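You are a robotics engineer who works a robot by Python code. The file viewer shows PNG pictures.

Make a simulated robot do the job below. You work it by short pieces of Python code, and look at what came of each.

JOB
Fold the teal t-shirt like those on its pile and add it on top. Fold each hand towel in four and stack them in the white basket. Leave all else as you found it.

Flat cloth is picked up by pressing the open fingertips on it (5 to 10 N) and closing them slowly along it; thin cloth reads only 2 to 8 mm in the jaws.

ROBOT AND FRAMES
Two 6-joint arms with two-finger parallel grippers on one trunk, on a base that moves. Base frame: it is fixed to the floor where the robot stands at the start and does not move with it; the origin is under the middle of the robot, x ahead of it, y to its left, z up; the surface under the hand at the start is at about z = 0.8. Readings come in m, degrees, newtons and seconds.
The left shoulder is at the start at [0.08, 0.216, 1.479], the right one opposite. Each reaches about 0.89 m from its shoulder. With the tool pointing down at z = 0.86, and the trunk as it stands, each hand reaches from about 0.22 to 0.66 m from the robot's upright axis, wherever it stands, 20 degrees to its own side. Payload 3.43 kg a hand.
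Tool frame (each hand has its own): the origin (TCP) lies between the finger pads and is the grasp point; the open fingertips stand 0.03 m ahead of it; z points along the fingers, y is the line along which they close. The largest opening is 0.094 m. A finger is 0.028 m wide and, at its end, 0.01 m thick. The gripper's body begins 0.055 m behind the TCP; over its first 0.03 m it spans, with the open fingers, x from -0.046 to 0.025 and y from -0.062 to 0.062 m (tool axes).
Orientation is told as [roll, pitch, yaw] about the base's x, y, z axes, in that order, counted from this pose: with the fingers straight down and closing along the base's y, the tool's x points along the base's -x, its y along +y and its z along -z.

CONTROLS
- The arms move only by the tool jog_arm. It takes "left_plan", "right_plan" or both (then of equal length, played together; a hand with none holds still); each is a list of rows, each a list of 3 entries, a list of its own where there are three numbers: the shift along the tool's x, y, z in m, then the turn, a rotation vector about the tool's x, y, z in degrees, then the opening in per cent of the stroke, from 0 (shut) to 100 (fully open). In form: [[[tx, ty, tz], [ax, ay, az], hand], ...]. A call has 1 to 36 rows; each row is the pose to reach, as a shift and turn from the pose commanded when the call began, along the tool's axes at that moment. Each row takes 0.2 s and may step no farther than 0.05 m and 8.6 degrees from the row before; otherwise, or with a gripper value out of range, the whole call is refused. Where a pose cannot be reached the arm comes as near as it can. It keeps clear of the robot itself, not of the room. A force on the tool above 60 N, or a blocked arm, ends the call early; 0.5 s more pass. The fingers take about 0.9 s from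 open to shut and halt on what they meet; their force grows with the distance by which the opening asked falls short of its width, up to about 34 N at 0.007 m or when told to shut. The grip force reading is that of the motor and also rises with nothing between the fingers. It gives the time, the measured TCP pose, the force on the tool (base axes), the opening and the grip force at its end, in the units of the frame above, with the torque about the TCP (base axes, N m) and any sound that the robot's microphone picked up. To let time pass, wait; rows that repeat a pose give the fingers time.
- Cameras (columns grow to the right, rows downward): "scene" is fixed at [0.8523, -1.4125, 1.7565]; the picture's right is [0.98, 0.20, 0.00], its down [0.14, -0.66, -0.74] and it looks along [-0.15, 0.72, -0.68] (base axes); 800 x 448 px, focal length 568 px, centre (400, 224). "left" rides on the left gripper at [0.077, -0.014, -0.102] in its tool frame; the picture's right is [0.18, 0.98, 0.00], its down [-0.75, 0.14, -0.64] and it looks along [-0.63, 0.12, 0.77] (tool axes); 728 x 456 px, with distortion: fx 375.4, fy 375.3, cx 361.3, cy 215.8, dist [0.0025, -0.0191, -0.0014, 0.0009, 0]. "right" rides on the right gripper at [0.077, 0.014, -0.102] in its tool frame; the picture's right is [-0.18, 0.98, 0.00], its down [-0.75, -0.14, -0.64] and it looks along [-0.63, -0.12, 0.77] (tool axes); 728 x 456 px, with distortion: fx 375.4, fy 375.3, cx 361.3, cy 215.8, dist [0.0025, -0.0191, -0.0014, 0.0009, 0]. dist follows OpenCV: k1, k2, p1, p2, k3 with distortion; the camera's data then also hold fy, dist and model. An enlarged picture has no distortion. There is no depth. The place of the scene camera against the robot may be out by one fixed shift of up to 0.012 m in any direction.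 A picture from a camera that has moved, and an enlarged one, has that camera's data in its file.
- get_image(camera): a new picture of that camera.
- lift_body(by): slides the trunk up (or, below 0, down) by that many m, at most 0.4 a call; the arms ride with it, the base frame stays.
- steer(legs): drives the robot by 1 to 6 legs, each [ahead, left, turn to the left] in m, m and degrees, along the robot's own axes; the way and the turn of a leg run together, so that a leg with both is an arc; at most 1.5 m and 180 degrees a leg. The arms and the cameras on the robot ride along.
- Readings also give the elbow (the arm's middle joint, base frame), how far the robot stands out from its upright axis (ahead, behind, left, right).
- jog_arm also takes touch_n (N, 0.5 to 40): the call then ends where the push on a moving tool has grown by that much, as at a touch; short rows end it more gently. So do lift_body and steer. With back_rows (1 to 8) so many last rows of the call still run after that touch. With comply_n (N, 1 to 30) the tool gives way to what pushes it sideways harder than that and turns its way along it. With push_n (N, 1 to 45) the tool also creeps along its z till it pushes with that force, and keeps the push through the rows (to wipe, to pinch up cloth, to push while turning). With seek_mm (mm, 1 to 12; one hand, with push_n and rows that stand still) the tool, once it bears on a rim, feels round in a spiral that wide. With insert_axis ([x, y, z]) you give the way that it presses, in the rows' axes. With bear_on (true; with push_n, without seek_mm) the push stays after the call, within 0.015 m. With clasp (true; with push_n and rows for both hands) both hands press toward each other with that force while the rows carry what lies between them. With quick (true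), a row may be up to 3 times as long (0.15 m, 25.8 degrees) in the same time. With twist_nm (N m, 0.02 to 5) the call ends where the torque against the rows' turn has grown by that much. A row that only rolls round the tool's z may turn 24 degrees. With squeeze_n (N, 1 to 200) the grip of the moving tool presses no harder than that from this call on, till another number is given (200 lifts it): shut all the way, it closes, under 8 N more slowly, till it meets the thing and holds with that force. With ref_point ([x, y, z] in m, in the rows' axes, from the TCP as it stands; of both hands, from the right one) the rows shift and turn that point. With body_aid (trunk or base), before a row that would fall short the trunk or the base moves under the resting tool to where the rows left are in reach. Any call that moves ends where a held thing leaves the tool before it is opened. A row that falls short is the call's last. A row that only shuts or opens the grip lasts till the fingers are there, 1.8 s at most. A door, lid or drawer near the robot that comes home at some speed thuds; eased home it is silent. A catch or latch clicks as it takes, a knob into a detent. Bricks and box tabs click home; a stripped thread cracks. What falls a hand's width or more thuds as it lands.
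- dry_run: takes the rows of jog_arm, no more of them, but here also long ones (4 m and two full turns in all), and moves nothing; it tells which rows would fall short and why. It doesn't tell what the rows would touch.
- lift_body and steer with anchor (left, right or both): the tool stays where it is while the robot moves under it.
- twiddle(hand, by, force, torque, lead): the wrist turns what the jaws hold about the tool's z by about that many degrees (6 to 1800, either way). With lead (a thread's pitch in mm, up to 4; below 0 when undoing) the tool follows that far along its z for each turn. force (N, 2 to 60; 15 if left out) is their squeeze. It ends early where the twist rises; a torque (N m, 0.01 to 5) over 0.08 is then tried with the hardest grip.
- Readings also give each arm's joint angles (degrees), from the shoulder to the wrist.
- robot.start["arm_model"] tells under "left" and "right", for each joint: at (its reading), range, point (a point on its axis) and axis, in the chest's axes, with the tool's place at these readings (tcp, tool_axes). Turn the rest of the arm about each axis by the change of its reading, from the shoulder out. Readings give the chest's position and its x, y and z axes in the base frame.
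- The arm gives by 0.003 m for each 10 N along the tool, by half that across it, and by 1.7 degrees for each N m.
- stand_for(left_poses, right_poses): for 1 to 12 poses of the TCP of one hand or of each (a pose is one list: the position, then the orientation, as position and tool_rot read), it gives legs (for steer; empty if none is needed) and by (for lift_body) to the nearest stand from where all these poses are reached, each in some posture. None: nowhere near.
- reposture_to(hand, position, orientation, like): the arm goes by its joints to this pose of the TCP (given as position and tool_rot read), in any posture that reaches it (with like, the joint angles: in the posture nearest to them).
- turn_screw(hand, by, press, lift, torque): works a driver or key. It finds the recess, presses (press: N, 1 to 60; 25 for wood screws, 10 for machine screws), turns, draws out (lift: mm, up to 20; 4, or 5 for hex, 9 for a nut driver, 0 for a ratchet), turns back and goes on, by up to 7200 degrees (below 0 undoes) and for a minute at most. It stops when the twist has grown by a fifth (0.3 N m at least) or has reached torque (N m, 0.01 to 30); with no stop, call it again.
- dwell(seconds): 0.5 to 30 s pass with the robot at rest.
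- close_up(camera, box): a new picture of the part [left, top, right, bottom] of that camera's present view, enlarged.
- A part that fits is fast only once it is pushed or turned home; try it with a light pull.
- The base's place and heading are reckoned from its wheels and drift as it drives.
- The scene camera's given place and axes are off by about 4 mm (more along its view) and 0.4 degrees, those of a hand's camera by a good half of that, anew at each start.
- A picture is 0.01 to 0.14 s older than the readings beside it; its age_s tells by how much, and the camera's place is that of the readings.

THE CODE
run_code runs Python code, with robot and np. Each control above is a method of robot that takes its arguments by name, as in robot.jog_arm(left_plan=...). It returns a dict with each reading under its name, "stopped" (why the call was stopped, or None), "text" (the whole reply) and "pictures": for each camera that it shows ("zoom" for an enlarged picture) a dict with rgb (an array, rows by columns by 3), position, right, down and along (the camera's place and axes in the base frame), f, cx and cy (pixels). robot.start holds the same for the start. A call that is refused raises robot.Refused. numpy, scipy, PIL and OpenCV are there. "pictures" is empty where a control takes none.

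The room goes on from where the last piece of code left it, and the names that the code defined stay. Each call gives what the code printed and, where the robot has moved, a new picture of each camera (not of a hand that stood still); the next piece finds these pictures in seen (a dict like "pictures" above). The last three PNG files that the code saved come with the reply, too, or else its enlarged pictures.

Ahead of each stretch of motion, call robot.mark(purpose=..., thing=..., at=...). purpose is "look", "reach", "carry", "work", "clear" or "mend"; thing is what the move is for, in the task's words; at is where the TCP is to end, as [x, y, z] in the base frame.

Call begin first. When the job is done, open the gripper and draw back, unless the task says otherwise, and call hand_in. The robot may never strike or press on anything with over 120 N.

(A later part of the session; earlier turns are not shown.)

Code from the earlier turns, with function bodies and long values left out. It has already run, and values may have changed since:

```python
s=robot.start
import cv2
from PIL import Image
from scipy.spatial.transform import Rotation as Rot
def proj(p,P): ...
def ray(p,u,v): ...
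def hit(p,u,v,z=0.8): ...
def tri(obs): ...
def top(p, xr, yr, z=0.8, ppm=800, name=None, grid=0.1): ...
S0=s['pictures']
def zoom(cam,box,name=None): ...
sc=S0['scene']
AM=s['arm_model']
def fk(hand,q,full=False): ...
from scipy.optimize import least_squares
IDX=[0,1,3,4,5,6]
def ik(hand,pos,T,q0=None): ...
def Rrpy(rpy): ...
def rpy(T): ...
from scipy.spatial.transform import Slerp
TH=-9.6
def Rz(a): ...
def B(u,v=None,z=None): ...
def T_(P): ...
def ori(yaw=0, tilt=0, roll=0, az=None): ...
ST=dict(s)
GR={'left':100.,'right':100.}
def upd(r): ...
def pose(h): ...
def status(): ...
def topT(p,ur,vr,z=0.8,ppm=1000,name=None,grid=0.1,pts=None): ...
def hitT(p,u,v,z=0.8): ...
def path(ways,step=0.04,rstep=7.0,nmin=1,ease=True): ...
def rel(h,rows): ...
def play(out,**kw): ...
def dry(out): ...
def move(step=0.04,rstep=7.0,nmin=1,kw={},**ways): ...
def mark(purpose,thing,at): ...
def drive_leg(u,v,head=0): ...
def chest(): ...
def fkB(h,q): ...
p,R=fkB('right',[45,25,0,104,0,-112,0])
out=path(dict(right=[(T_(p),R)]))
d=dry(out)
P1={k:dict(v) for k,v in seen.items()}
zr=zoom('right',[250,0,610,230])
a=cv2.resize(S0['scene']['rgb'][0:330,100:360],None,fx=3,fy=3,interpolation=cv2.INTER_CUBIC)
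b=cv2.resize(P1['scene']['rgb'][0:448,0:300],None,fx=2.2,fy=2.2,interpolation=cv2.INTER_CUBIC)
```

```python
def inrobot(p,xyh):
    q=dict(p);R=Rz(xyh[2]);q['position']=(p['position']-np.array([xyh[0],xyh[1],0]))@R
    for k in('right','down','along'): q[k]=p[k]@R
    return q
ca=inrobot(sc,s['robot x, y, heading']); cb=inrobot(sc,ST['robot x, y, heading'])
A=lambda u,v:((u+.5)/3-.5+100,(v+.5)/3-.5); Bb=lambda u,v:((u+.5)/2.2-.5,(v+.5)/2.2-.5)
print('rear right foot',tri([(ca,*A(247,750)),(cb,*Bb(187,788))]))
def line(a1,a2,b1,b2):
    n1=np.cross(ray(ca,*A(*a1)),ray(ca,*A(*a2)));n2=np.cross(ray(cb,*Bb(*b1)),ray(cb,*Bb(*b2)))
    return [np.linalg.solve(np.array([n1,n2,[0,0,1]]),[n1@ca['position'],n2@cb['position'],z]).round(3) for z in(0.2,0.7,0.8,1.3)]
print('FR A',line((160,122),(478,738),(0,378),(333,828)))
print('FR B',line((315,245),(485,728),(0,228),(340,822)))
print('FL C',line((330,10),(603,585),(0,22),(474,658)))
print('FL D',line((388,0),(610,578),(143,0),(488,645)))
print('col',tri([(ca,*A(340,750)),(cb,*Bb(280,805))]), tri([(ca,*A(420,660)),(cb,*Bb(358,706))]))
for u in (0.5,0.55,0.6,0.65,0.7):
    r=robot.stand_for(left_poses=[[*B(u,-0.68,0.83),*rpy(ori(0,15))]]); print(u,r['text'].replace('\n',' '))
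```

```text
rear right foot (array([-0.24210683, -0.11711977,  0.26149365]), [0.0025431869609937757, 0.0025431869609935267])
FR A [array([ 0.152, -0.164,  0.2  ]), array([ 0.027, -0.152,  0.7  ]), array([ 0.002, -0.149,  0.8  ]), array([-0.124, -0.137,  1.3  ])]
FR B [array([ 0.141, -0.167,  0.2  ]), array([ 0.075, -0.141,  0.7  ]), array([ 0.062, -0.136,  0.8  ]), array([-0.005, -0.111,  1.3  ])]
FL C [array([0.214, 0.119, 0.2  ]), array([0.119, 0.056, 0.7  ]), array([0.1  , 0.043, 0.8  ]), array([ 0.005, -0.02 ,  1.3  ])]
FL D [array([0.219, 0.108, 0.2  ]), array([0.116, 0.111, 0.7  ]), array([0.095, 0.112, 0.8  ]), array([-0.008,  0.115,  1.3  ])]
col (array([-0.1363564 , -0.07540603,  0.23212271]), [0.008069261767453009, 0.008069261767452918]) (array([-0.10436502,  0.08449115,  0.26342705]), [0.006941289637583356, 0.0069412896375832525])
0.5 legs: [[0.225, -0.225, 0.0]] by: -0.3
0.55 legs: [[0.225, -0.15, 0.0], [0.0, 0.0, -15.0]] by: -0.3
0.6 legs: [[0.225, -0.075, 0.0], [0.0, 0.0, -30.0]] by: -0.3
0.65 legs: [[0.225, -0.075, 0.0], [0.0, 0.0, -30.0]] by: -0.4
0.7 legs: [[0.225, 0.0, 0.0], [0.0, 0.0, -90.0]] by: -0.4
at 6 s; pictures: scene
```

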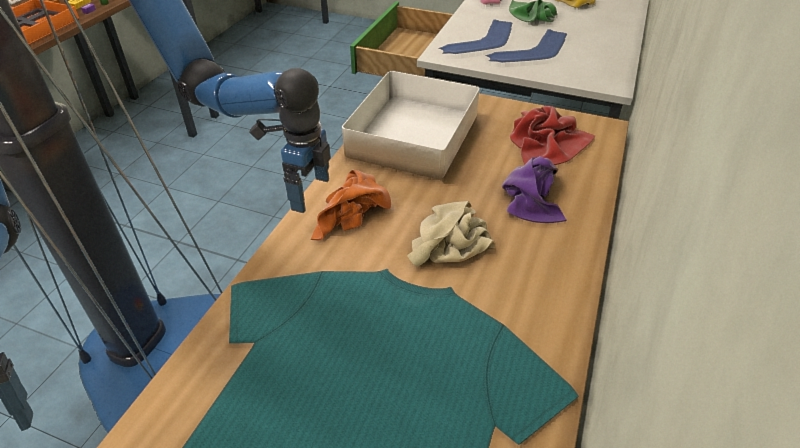

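```python
def chest():
    return np.array(ST['chest position']),np.array(ST['chest axes']).T
def check(out,base=None,cz=None,verbose=True):
    """offline IK along rows; base=(u,v,head)"""
    if base is None: c,A=chest()
    else: c=B(base[0],base[1],0)+[0,0,ST['chest position'][2]]; A=Rz(TH+base[2])
    if cz: c=np.array([c[0],c[1],cz])
    for h,rows in out.items():
        q=np.array(ST[h+'_joint angles']); E=[];Z=[]
        for P,R,*_ in rows:
            q,e=ik(h,A.T@(P-c),A.T@R,q); E.append(round(e)); Z.append(fk(h,q,True)[2][3][2]+c[2])
        print(h,'err',E,'min elbow z %.2f'%min(Z),'q',q.round())
def rowsT(lst): return [(B(p),R,0) for p,R in lst]
for cz in (1.42,1.38,1.34):
    print(cz)
    check(dict(left=rowsT([((0.04,-0.68,0.93),ori(-90)),((0.04,-0.68,0.83),ori(-90)),((0.15,-0.68,0.93),ori(-90)),((0.25,-0.68,0.97),ori(-90)),((0.36,-0.68,0.92),ori(-90)),((0.44,-0.68,0.84),ori(-90)),((0.48,-0.68,0.85),ori(-90))]),
           right=rowsT([((0.17,-1.18,0.95),ori(-90)),((0.17,-1.18,0.83),ori(-90)),((0.25,-1.18,0.89),ori(-90)),((0.33,-1.18,0.84),ori(-90))])),base=(-0.2,-0.92,0),cz=cz)
```

```text
1.42
left err [0, 0, 0, 10, 0, 0, 15] min elbow z 1.06 q [  2.  52.   0.  12.  -0. -62. -92.]
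right err [2, 0, 0, 0] min elbow z 1.06 q [  6.  16.   0.  74.   0. -90.  84.]
1.38
left err [0, 0, 12, 32, 0, 0, 0] min elbow z 1.02 q [  2.  53.   0.  18.  -0. -71. -92.]
right err [23, 0, 0, 0] min elbow z 1.02 q [  6.  16.   0.  82.   0. -97.  84.]
1.34
left err [21, 0, 33, 54, 5, 0, 0] min elbow z 0.98 q [  2.  46.   0.  40.  -0. -86. -92.]
right err [44, 0, 10, 0] min elbow z 0.98 q [   6.   16.    0.   88.    0. -104.   84.]
at 6 s; pictures: none, as the robot has not moved
```

```python
mark('reach','teal t-shirt',(0.17,-1.18,0.93))
leg=drive_leg(-0.19,-0.92); print(leg)
r=upd(robot.steer(legs=[leg])); print(r['stopped']); 
P2={k:dict(v) for k,v in r['pictures'].items()}
if not r['stopped']:
    r=upd(robot.lift_body(by=-0.065))
    out=path(dict(left=[((0.045,-0.68,0.91),ori(-90),42)],right=[((0.17,-1.17,0.925),ori(-90),42)]),rstep=8)
    d=dry(out);print(d)
    if d.startswith('every'): r=play(out)
status()
```

```text
[0.1827, -0.3091, -0.1]
None
left hand would fall short: row 3, 4, 5, 6 (row 3: joint 5 at its end (1 is at the shoulder); short by 0.032 m and 8.0 degrees; another posture of the arm reaches the last pose; with body_aid the robot looks for a place from which the rows are in reach)
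right hand would fall short: row 5, 6, 7 (row 5: joint 5 at its end (1 is at the shoulder); short by 0.021 m and 3.0 degrees; another posture of the arm reaches the last pose; with body_aid the robot looks for a place from which the rows are in reach)
t 10.2 stopped None base [0.0809, -0.8778, -9.4] [-0.189 -0.922] chest z 1.4142
left uvz [ 0.3631 -0.866   0.9917] rpy [0.  0.  0.4] F [-2.0, -3.2, 1.5] open 0.0941 gf 0.0 q [-19.1, 26.1, 0.0, 87.2, 0.0, -113.3, 19.1]
right uvz [ 0.262  -1.5004  1.0773] rpy [ -0.1 -16.9 -44.3] F [1.2, -2.5, 1.8] open 0.0941 gf 0.1 q [45.0, 25.2, 0.0, 103.9, 0.0, -112.2, -0.3]
at 10 s; pictures: scene, right, left
```

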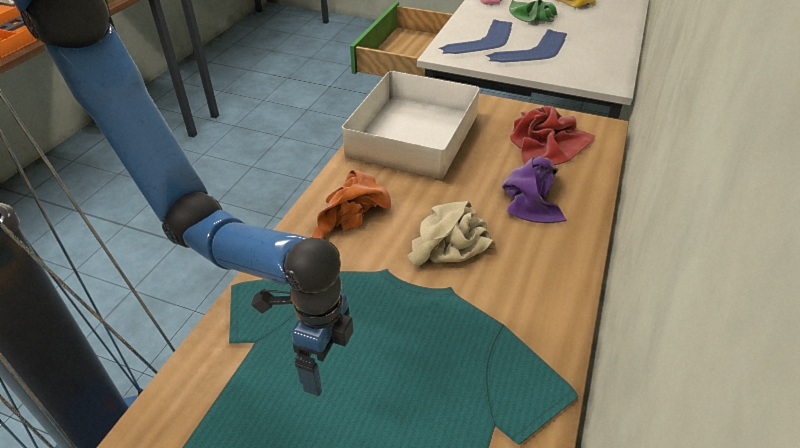

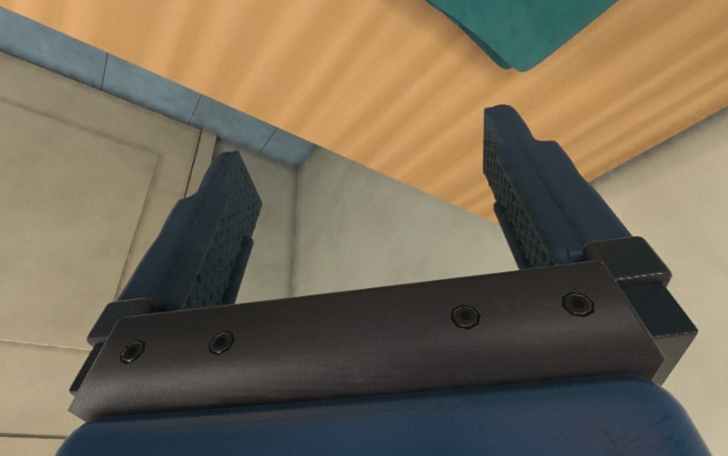

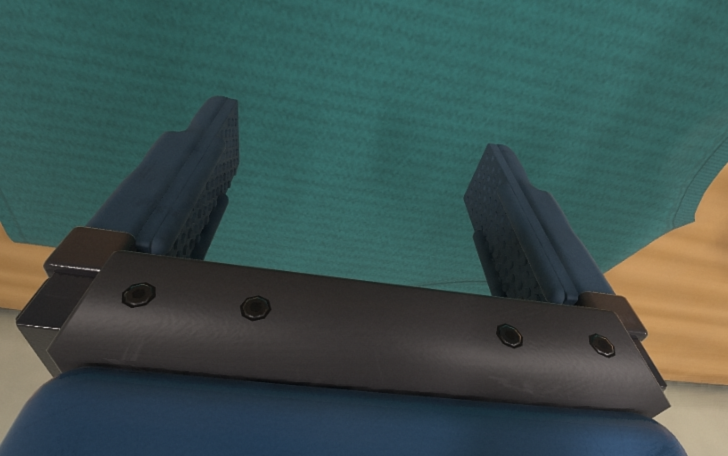

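```python
P3={k:dict(v) for k,v in seen.items()}
X,e=tri([(P1['right'],432,217),(P3['right'],522,71)]); print('pile far right corner',T_(X).round(3),e)
def ikfree(hand,pos,T,q0):
    m=AM[hand]
    lo=np.array([m['range'][i][0] for i in IDX])+1;hi=np.array([m['range'][i][1] for i in IDX])-1
    lo[4]=-175
    def f(x):
        q=np.zeros(7);q[IDX]=x;p,R=fk(hand,q)
        return np.r_[(p-pos)*1000,Rot.from_matrix(R@T.T).as_rotvec()*200]
    r=least_squares(f,np.clip(np.array(q0,float)[IDX],lo+.01,hi-.01),bounds=(lo,hi),max_nfev=60)
    q=np.zeros(7);q[IDX]=r.x
    return q,np.linalg.norm(r.fun)
def autolean(out,lim=-112.5,verbose=True):
    c,A=chest(); res={}
    for h,rows in out.items():
        q=np.array(ST[h+'_joint angles']); new=[];L=[]
        sh=c+A@np.array(AM[h]['point'][1])
        for P,R,g in rows:
            rad=P-sh;rad[2]=0;rad/=np.linalg.norm(rad); ax=np.cross(rad,[0,0,1]); a=0
            for it in range(25):
                R2=Rot.from_rotvec(ax*np.radians(a)).as_matrix()@R
                q2,e=ikfree(h,A.T@(P-c),A.T@R2,q)
                if q2[5]>=lim and e<1.0 and q2[3]>6: break
                a+= max(0.5,(lim-q2[5])*0.6) if q2[5]<lim else 2
            q=q2; new.append((P,R2,g)); L.append(round(a))
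        if verbose and max(L)>0: print(h,'lean',L)
        res[h]=new
    return res
def densify(out):
    # split rows that step too far
    hs=list(out); prev={h:(*pose(h),GR[h]) for h in hs}; res={h:[] for h in hs}
    for i in range(len(out[hs[0]])):
        n=1
        for h in hs:
            a,b=prev[h],out[h][i]
            n=max(n,int(np.ceil(np.linalg.norm(a[0]-b[0])/0.0492)),int(np.ceil(np.degrees(Rot.from_matrix(a[1].T@b[1]).magnitude())/8.5)))
        for h in hs:
            a,b=prev[h],out[h][i]; sl=Slerp([0,1],Rot.from_matrix(np.array([a[1],b[1]])))
            for k in range(1,n+1): res[h].append((a[0]+(b[0]-a[0])*k/n,sl(k/n).as_matrix(),a[2]+(b[2]-a[2])*k/n))
            prev[h]=b
    return res
def go(step=0.04,rstep=7.0,nmin=1,kw={},lean=True,force=False,**ways):
    out=path(ways,step,rstep,nmin)
    if lean: out=autolean(out)
    out=densify(out)
    d=dry(out)
    if not d.startswith('every'):
        print('DRY:',d)
        if not force: raise RuntimeError('not in reach')
    return play(out,**kw)
r=go(left=[((0.045,-0.68,0.90),ori(-90),42)],right=[((0.17,-1.17,0.915),ori(-90),42)])
status()
```

```text
pile far right corner [ 0.484 -1.506  0.831] [0.0017649891661558168, 0.001764989166155866]
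left lean [2, 4, 5, 4, 4, 4, 3, 1, 0, 0, 0, 0, 0, 0]
right lean [0, 2, 2, 3, 3, 4, 3, 3, 2, 1, 0, 0, 0, 0]
t 14.2 stopped None base [0.0808, -0.8778, -9.4] [-0.189 -0.922] chest z 1.4143
left uvz [ 0.0441 -0.6788  0.9   ] rpy [ -0.1   0.1 -90. ] F [-1.9, -1.8, 0.5] open 0.041 gf 0.0 q [9.6, -32.4, 0.0, 132.0, -0.1, -99.7, -100.0]
right uvz [ 0.1689 -1.1688  0.9149] rpy [  0.2   0.  -89.8] F [-0.7, 0.0, 0.5] open 0.041 gf 0.0 q [6.9, -11.5, 0.0, 120.5, 0.0, -108.8, 83.3]
at 14 s; pictures: scene, right, left
```

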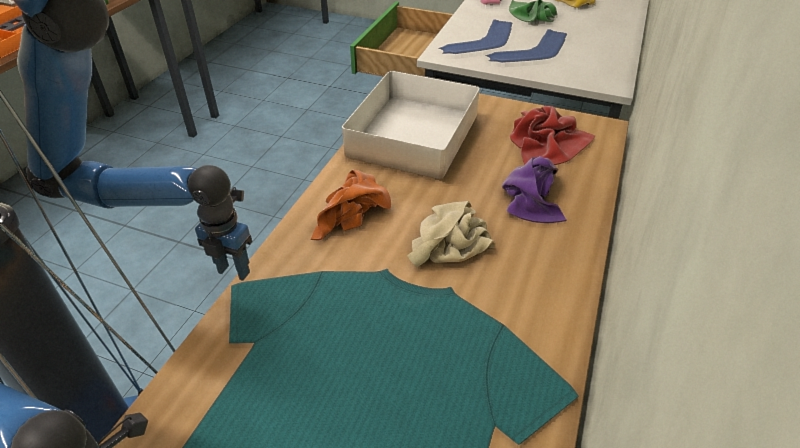

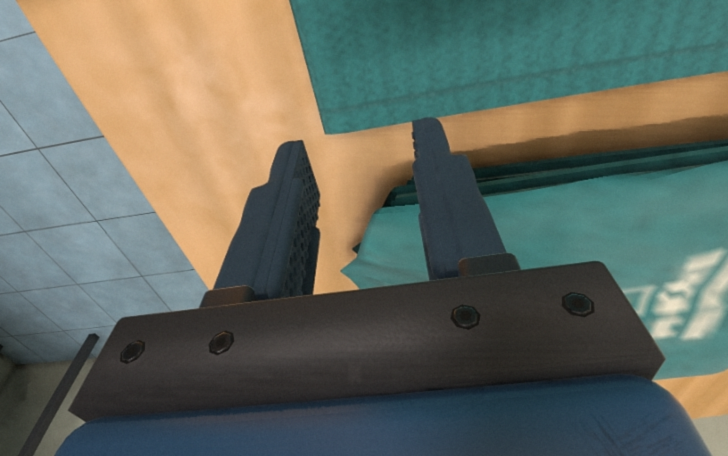

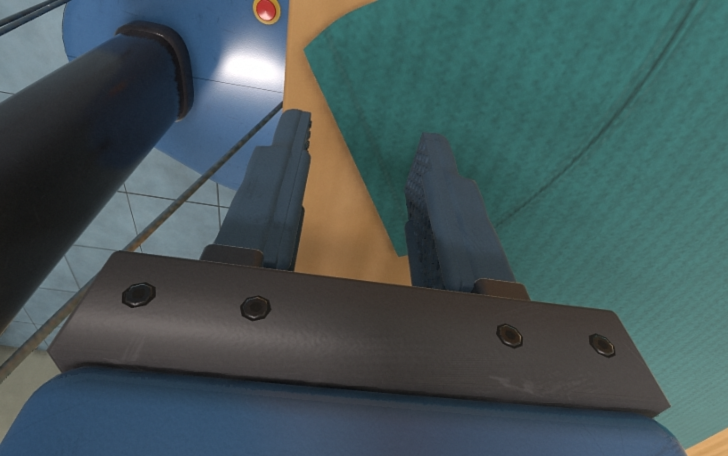

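```python
P4={k:dict(v) for k,v in seen.items()}
print('sleeve tip',hitT(P4['left'],304,48).round(4),'lower',hitT(P4['left'],400,257).round(4))
print('hem corner',hitT(P4['right'],325,134).round(4),hitT(P4['right'],700,77).round(4))
for nm,a,b in [('collar L tip',(327,30),(341,270)),('shoulder L',(397,6),(377,209))]:
    X,e=tri([(P1['right'],*a),(P4['right'],*b)]); print(nm,T_(X).round(3),e)
topT(P1['right'],(0.05,0.6),(-1.65,-1.1),z=0.831,ppm=1400,name='top.png',grid=0.05)
topT(P4['right'],(0.05,0.6),(-1.65,-1.1),z=0.831,ppm=1400,name='topr.png',grid=0.05)
topT(P4['left'],(-0.05,0.3),(-0.9,-0.6),z=0.8,ppm=2000,name='topl.png',grid=0.05);
```

```text
sleeve tip [ 0.0124 -0.6635  0.8   ] lower [ 0.0985 -0.803   0.8   ]
hem corner [ 0.1411 -1.1999  0.8   ] [ 0.3649 -1.204   0.8   ]
collar L tip [ 0.13  -1.301  0.825] [9.920375459723907e-05, 9.920375459720778e-05]
shoulder L [ 0.168 -1.231  0.845] [0.0006330310124880482, 0.0006330310124881205]
at 14 s; pictures: top.png, topr.png, topl.png
```

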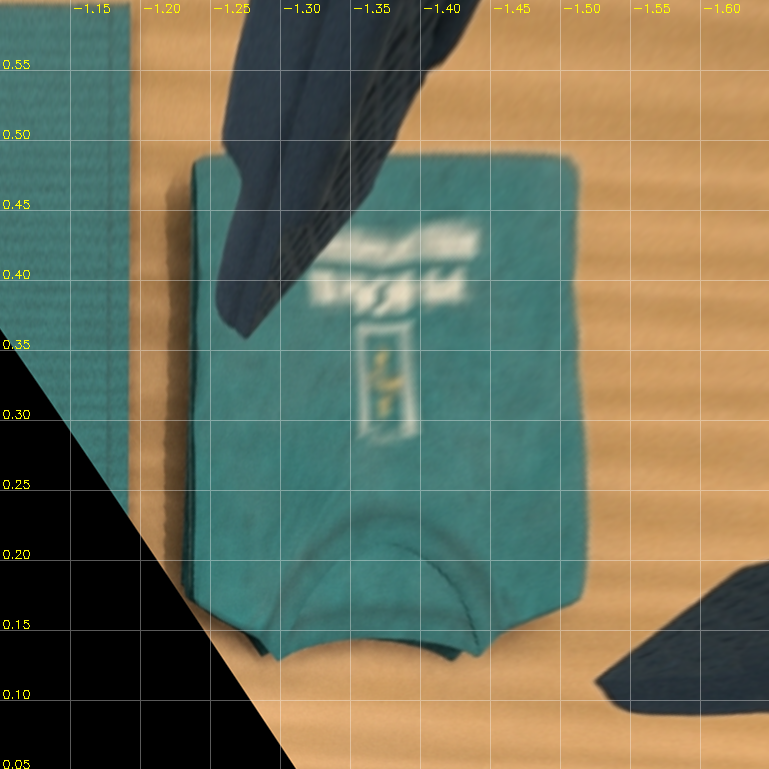

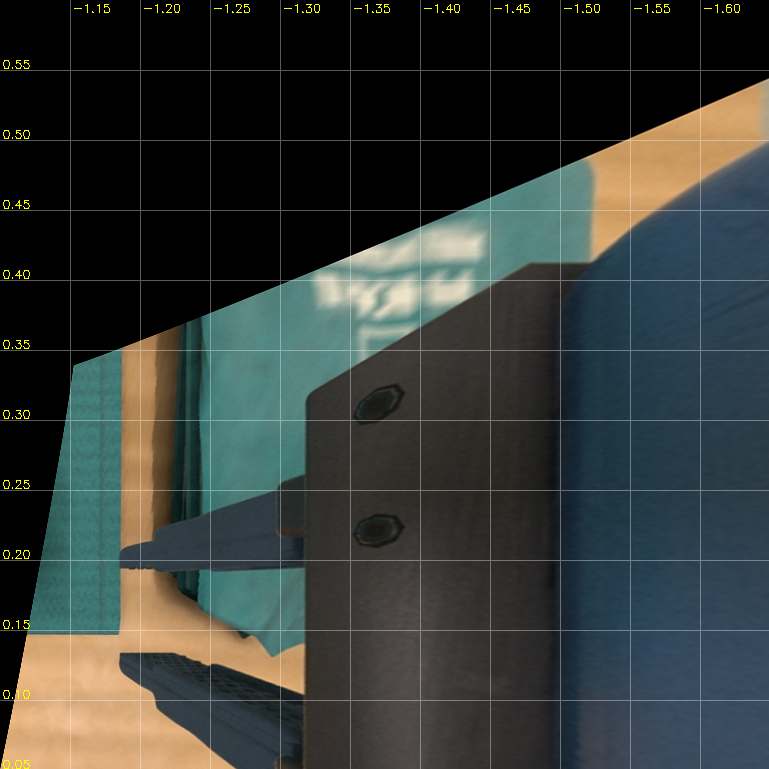

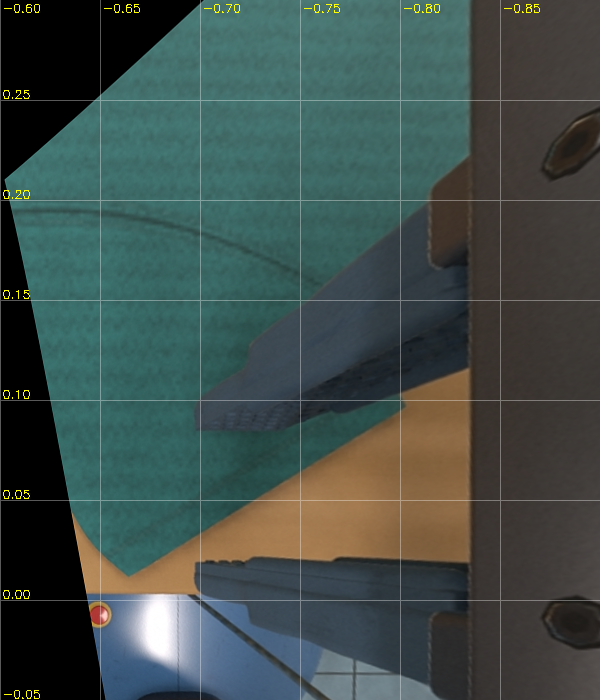

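```python
def still(hands,grips,**kw):
    a={}
    for h in hands:
        g=grips[h] if isinstance(grips,dict) else grips
        a[h+'_plan']=[[[0,0,0],[0,0,0],float(GR[h] if x is None else x)] for x in g]
        if g[-1] is not None: GR[h]=float(g[-1])
    r=upd(robot.jog_arm(**a,**kw))
    if r['stopped']: print('STOP:',r['stopped'])
    return r
mark('reach','teal t-shirt',(0.047,-0.666,0.83))
r=go(left=[((0.047,-0.666,0.838),ori(-90))],right=[((0.172,-1.183,0.838),ori(-90))],step=0.03)
status()
r=still(['left','right'],[None]*6,push_n=7)
print(r['text'][:300]); status()
```

```text
t 15.5 stopped None base [0.0808, -0.8778, -9.4] [-0.189 -0.922] chest z 1.4143
left uvz [ 0.0471 -0.6667  0.8384] rpy [  0.    0.1 -90. ] F [-1.4, -1.7, 1.3] open 0.041 gf 0.0 q [13.6, -31.0, 0.0, 120.3, -0.1, -89.3, -104.1]
right uvz [ 0.1711 -1.1837  0.8378] rpy [ -0.3  -0.2 -90.3] F [-1.5, 0.0, 0.5] open 0.041 gf 0.1 q [9.8, -11.7, 0.0, 106.7, -0.2, -95.3, 81.0]
t: 17.4
left_position: [0.355, -0.6648, 0.8328]
left_tool_rot: [-0.1, 0.0, -99.6]
left_contact_force: [-0.9, -1.2, 3.9]
left_mean force: [-1.03, -1.45, 2.36]
left_moment: [0.08, -0.22, -0.02]
left_opening: 0.0391
left_grasp_force: 0.2
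left_joint angles: [13.8, -31.0, 0.0, 119.2, 0.0, -88.3, -104.3]

t 17.4 stopped None base [0.0808, -0.8778, -9.4] [-0.189 -0.922] chest z 1.4143
left uvz [ 0.046  -0.6665  0.8328] rpy [ -0.1   0.  -90. ] F [-0.9, -1.2, 3.9] open 0.0391 gf 0.2 q [13.8, -31.0, 0.0, 119.2, 0.0, -88.3, -104.3]
right uvz [ 0.1717 -1.1834  0.8327] rpy [  0.   -0.3 -90.3] F [-1.6, -0.8, 7.7] open 0.0389 gf 0.0 q [9.6, -11.7, 0.0, 105.7, -0.3, -94.1, 81.1]
at 17 s; pictures: scene, right, left
```

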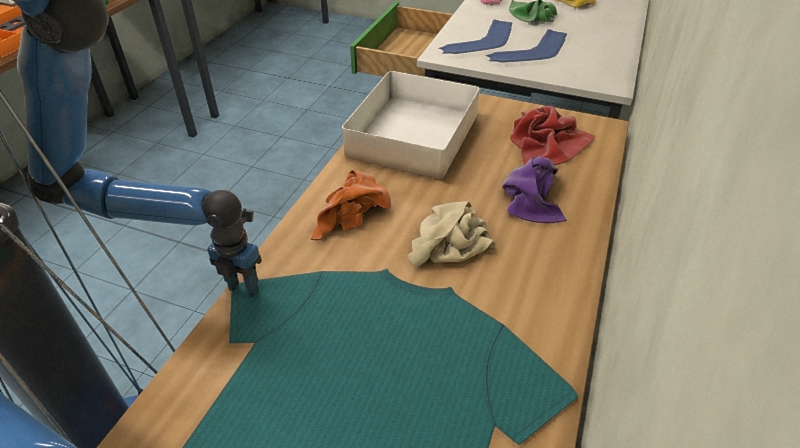

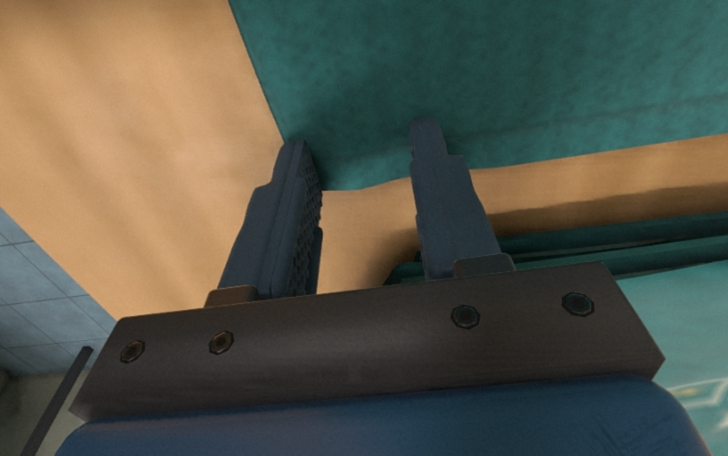

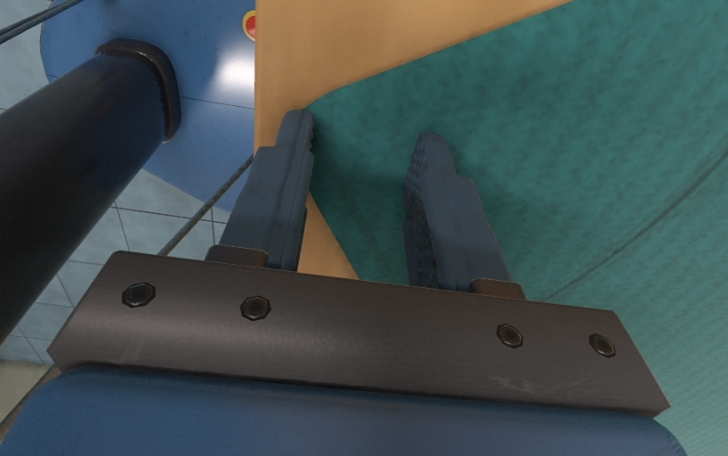

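```python
mark('work','teal t-shirt',(0.047,-0.666,0.833))
r=still(['left','right'],[42,42,36,30,24,18,12,6,0,0],push_n=7)
status()
```

```text
t 26.8 stopped None base [0.0808, -0.8778, -9.4] [-0.189 -0.922] chest z 1.4143
left uvz [ 0.0462 -0.6661  0.8326] rpy [  0.3  -0.2 -90.2] F [-0.6, -2.1, 7.2] open 0.0055 gf 8.1 q [14.3, -31.1, 0.0, 119.2, 0.3, -87.9, -105.0]
right uvz [ 0.172  -1.1834  0.8328] rpy [ -0.1  -0.2 -90.3] F [-0.6, -0.2, 7.0] open 0.0058 gf 7.2 q [9.6, -11.6, 0.0, 105.7, -0.3, -94.2, 81.1]
at 27 s; pictures: scene, right, left
```

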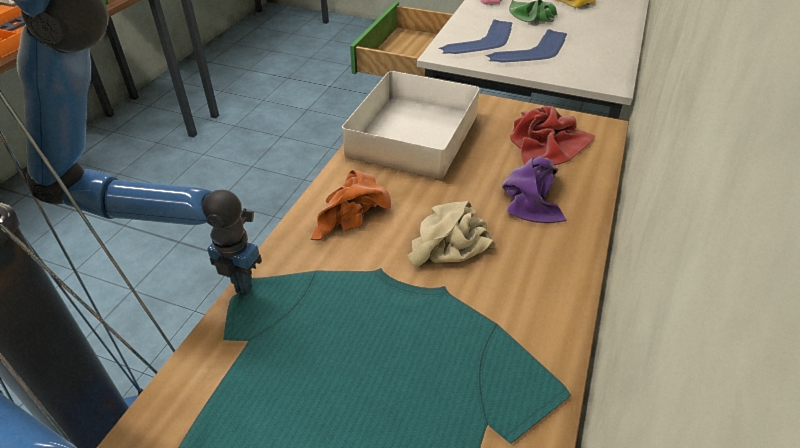

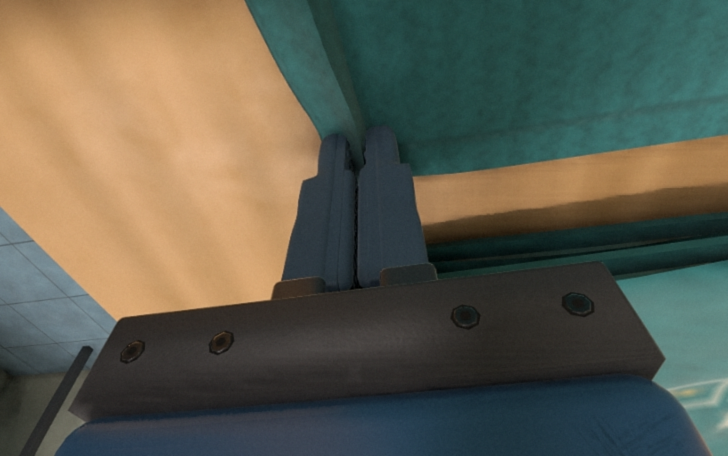

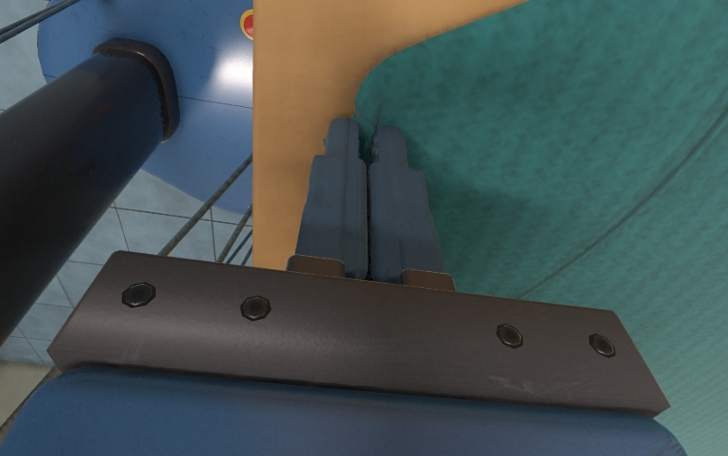

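```python
mark('work','teal t-shirt',(0.046-0.16,-0.666,0.843))
r=go(left=[((0.046,-0.666,0.843),ori(-90))],right=[((0.172,-1.183,0.843),ori(-90))])
status()
r=upd(robot.steer(legs=[[-0.16,0,0]])); status()
topT(r['pictures']['scene'],(-0.2,0.85),(-1.1,-0.2),ppm=800,name='top.png');
```

```text
t 27.7 stopped None base [0.0808, -0.8778, -9.4] [-0.189 -0.922] chest z 1.4142
left uvz [ 0.0455 -0.6667  0.8413] rpy [  0.1   0.3 -89.7] F [-0.3, -1.6, 1.7] open 0.0055 gf 7.5 q [13.5, -31.4, 0.0, 121.0, -0.2, -89.5, -103.7]
right uvz [ 0.1708 -1.1831  0.8409] rpy [ -0.2   0.  -89.7] F [1.2, -1.0, -0.6] open 0.0055 gf 6.5 q [9.8, -11.8, 0.0, 107.4, 0.0, -95.8, 80.4]
t 29.7 stopped None base [-0.0791, -0.8528, -8.9] [-0.351 -0.924] chest z 1.4143
left uvz [-0.1151 -0.6673  0.8419] rpy [ -0.2   0.2 -89.8] F [-2.4, -1.6, 0.4] open 0.0055 gf 7.4 q [13.4, -31.2, 0.0, 120.9, -0.3, -89.9, -103.6]
right uvz [ 0.0093 -1.1839  0.8408] rpy [ -0.1   0.1 -89.8] F [-1.6, -1.9, 0.7] open 0.0055 gf 6.7 q [9.8, -11.8, 0.0, 107.3, 0.0, -95.7, 80.4]
Traceback (most recent call last):
  File "code16", line 6, in <module>
    topT(r['pictures']['scene'],(-0.2,0.85),(-1.1,-0.2),ppm=800,name='top.png');
         ~~~~~~~~~~~~~^^^^^^^^^
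KeyError: 'scene'
at 30 s; pictures: scene, right, left
```

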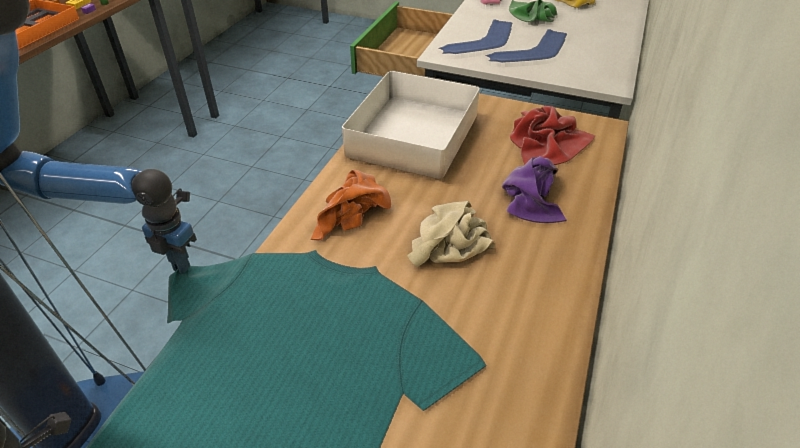

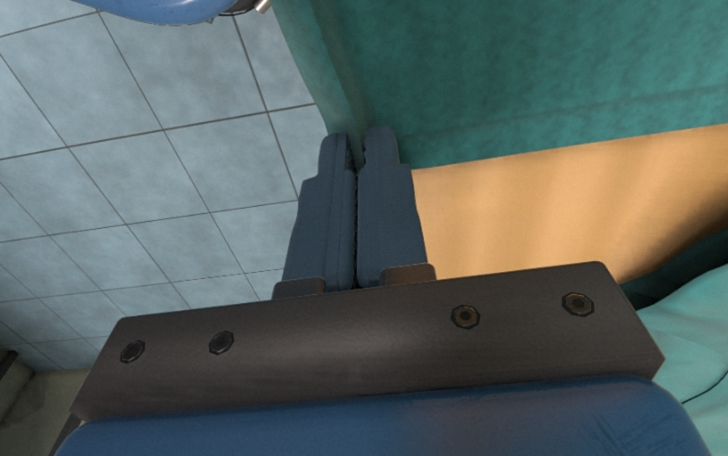

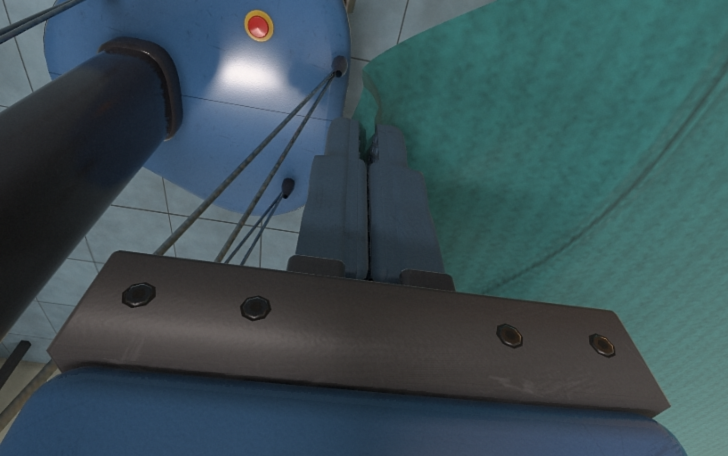

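```python
topT(seen['scene'],(-0.2,0.7),(-1.1,-0.3),z=0.802,ppm=1100,name='top.png',grid=0.05);
for nm,uv in dict(c1=(316,251),c2=(376,267),tip=(486,367),low=(423,410),pit=(403,395),side=(383,446)).items(): print(nm,hitT(seen['scene'],*uv,0.802).round(3))
```

```text
c1 [ 0.132 -0.51   0.802]
c2 [ 0.285 -0.507  0.802]
tip [ 0.589 -0.674  0.802]
low [ 0.505 -0.805  0.802]
pit [ 0.46  -0.79   0.802]
side [ 0.463 -0.895  0.802]
at 30 s; pictures: top.png
```

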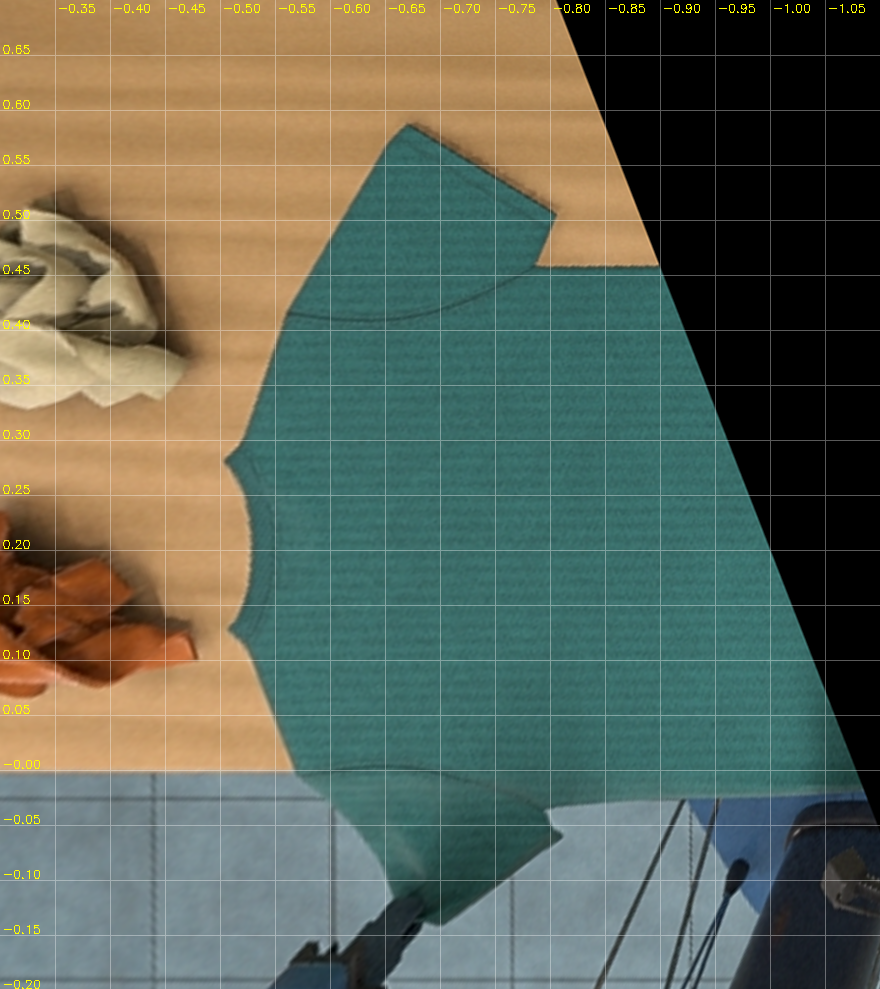

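```python
def arc(p0,p1,h,n=8,R=None):
    p0=np.array(p0,float);p1=np.array(p1,float);W=[]
    for k in range(1,n+1):
        f=np.pi*k/n; a=(1-np.cos(f))/2
        p=p0+(p1-p0)*a; p[2]+=h*np.sin(f); W.append((p,R))
    return W
L0=T_(pose('left')[0]);R0_=T_(pose('right')[0])
mark('work','teal t-shirt',(0.252,-0.667,0.846))
r=go(left=arc(L0,(0.252,-0.667,0.846),0.135,R=ori(-90)),right=arc(R0_,(0.130,-1.184,0.846),0.045,R=ori(-90)),step=0.03)
status()
sc1=robot.get_image(camera='scene')['pictures']['scene']
topT(sc1,(-0.1,0.7),(-1.1,-0.3),z=0.804,ppm=1100,name='top.png',grid=0.05);
```

```text
left lean [0, 0, 0, 0, 1, 5, 7, 8, 8, 8, 6, 3, 0, 0, 0, 0, 0, 0]
t 34.9 stopped None base [-0.0788, -0.8528, -8.9] [-0.35  -0.924] chest z 1.4143
left uvz [ 0.2531 -0.6674  0.8453] rpy [  0.   -0.1 -90.1] F [-0.5, -2.2, 2.6] open 0.0055 gf 7.6 q [4.0, 29.8, 0.0, 54.7, 0.1, -84.5, -94.5]
right uvz [ 0.131  -1.184   0.8458] rpy [ -0.2   0.  -89.8] F [2.9, 0.5, 2.0] open 0.0055 gf 6.8 q [7.0, 7.1, 0.0, 88.0, 0.0, -95.3, 83.2]
at 35 s; pictures: scene, right, left, top.png
```

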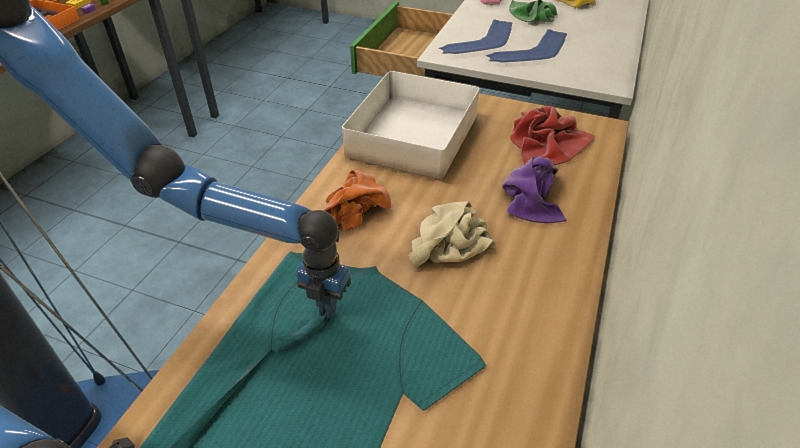

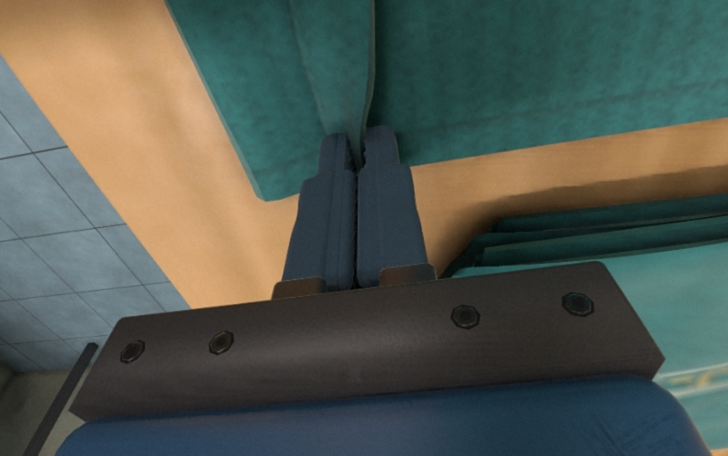

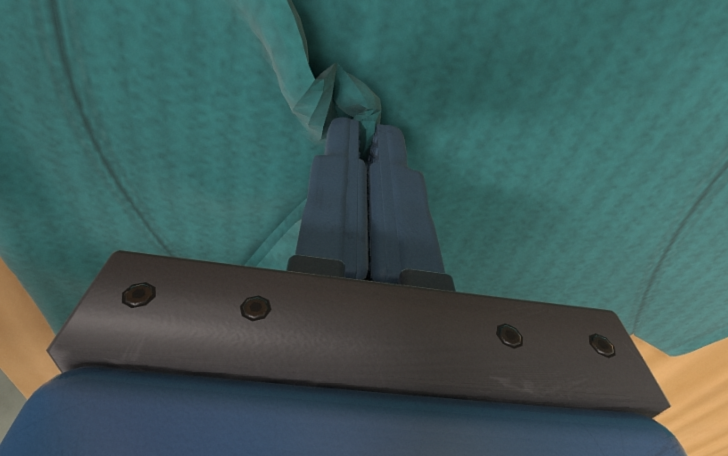

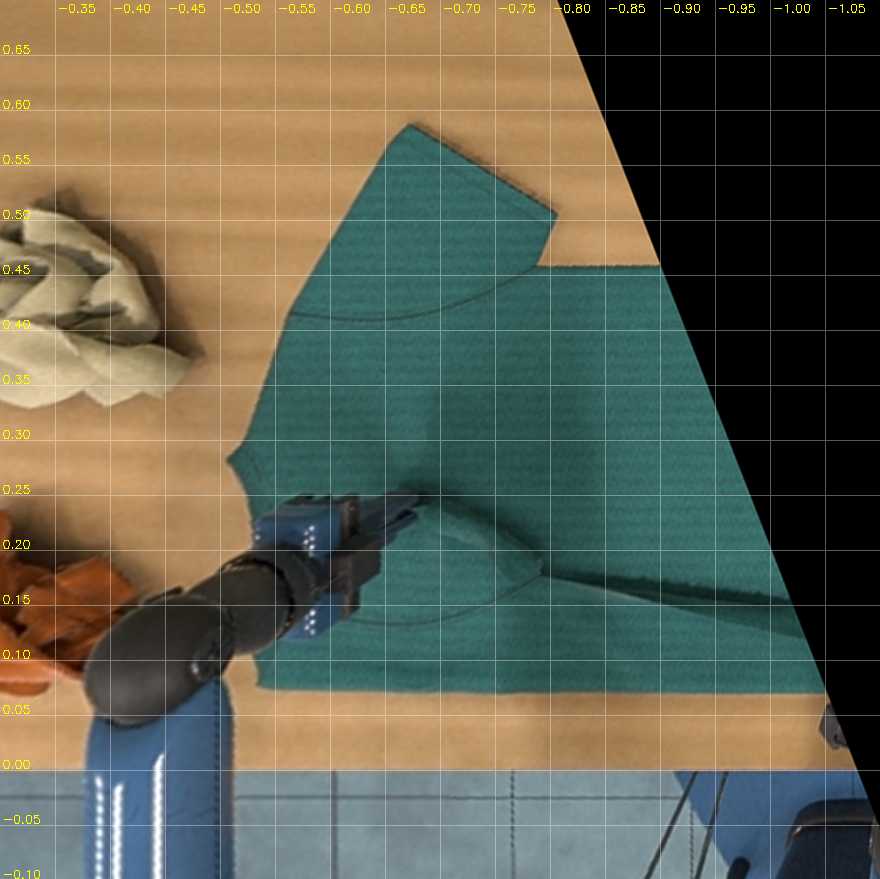

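```python
mark('clear','teal t-shirt',(0.34,-0.667,0.89))
r=still(['left','right'],[50])
Pa={k:robot.get_image(camera=k)['pictures'][k] for k in('left','right')}
Image.fromarray(np.vstack([Pa['left']['rgb'],Pa['right']['rgb']])).save('a.png')
status()
```

```text
t 36.1 stopped None base [-0.0788, -0.8528, -8.9] [-0.35  -0.924] chest z 1.4143
left uvz [ 0.2536 -0.6675  0.8454] rpy [  0.   -0.1 -90.1] F [-0.9, -2.2, 1.7] open 0.0468 gf 0.0 q [3.9, 29.9, 0.0, 54.5, 0.1, -84.4, -94.5]
right uvz [ 0.1313 -1.1841  0.8452] rpy [ -0.2   0.  -89.8] F [2.7, 0.5, 1.4] open 0.0475 gf 0.1 q [7.0, 7.2, 0.0, 87.9, 0.0, -95.2, 83.2]
at 36 s; pictures: scene, right, left, a.png
```

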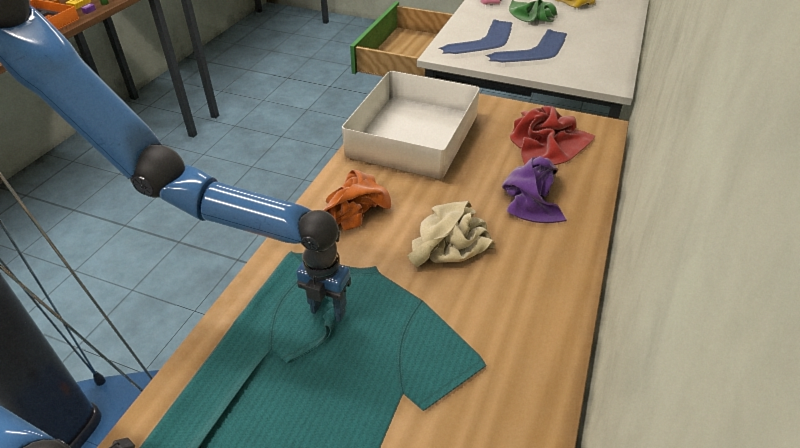

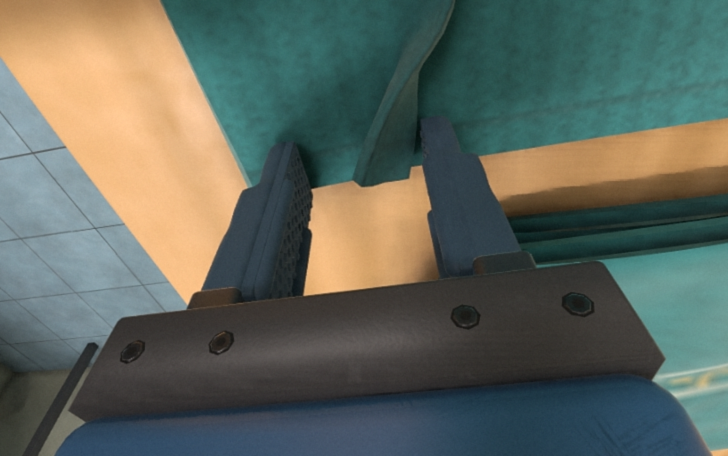

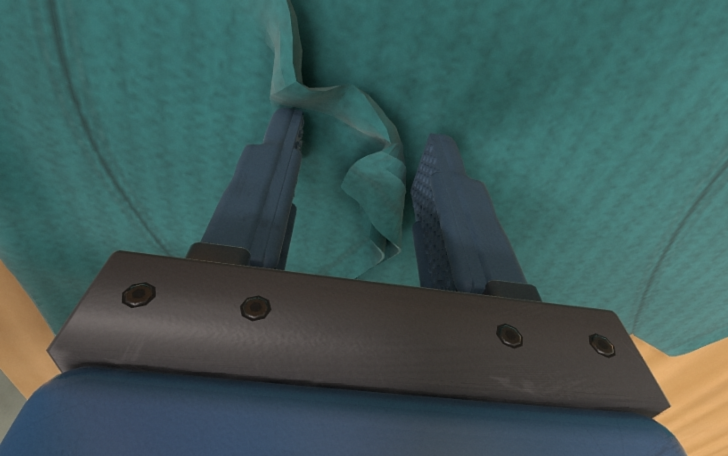

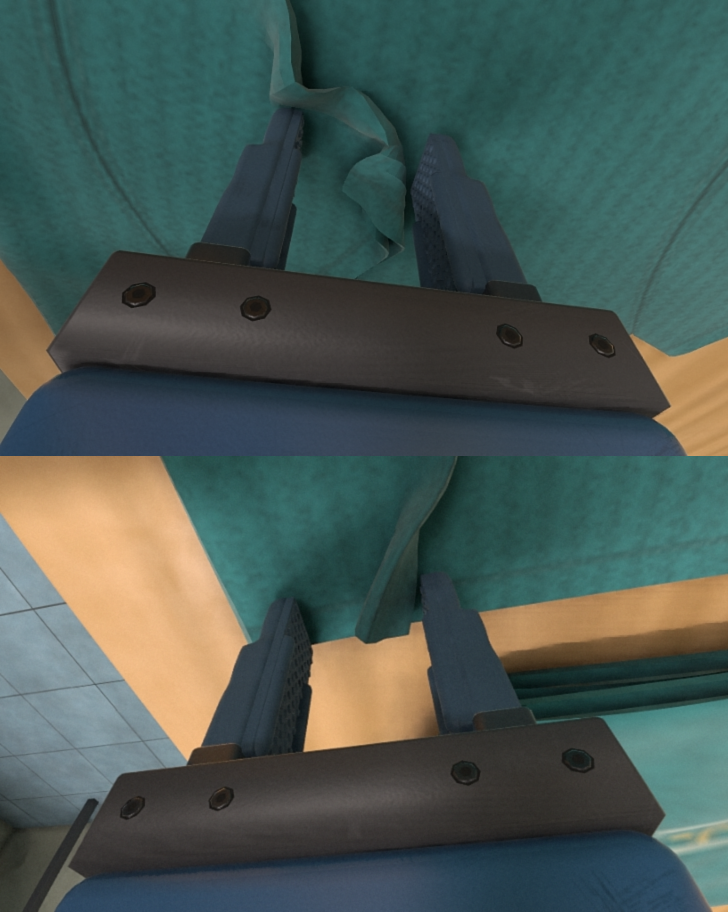

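```python
r=go(left=[((0.285,-0.667,0.844),None),((0.315,-0.667,0.846),None),((0.325,-0.667,0.88),None,46),((0.32,-0.667,0.97),None,42)],
     right=[((0.165,-1.184,0.844),None),((0.20,-1.184,0.846),None),((0.22,-1.184,0.88),None,46),((0.225,-1.18,0.97),None,42)],step=0.028)
status()
for cz in (1.33,1.31,1.29):
    print(cz)
    check(dict(left=rowsT([((0.56,-0.668,0.88),ori(-90)),((0.56,-0.668,0.83),ori(-90)),((0.36,-0.668,0.97),ori(-90)),((0.17,-0.668,0.848),ori(-90))]),
           right=rowsT([((0.434,-1.184,0.88),ori(-90)),((0.434,-1.184,0.83),ori(-90)),((0.30,-1.184,0.848),ori(-90))])),base=(-0.15,-0.89,-5),cz=cz)
```

```text
left lean [0, 0, 2, 2, 0, 0, 0, 0, 0]
t 39.2 stopped None base [-0.0788, -0.8528, -8.9] [-0.35  -0.924] chest z 1.4143
left uvz [ 0.3198 -0.6674  0.9698] rpy [  0.2   0.  -90.2] F [-0.7, -1.1, -0.2] open 0.0396 gf 0.1 q [3.5, 42.1, 0.0, 55.5, 0.1, -97.3, -94.0]
right uvz [ 0.2243 -1.1799  0.9707] rpy [ -0.1   0.  -89.8] F [0.1, -1.6, 0.3] open 0.0384 gf 0.1 q [5.3, 24.3, 0.0, 86.3, 0.0, -110.6, 84.9]
1.33
left err [0, 0, 54, 0] min elbow z 0.98 q [   9.  -20.    0.  130.   -0. -110.  -94.]
right err [0, 0, 0] min elbow z 0.98 q [   6.    8.    0.  103.    0. -111.   79.]
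1.31
left err [0, 0, 65, 1] min elbow z 0.96 q [   9.  -19.    0.  133.   -0. -114.  -94.]
right err [0, 0, 0] min elbow z 0.96 q [   6.    9.    0.  105.    0. -114.   79.]
1.29
left err [0, 0, 76, 11] min elbow z 0.94 q [   9.  -20.    0.  137.   -0. -114.  -94.]
right err [0, 0, 12] min elbow z 0.94 q [   6.    8.    0.  109.    0. -114.   79.]
at 39 s; pictures: scene, right, left
```

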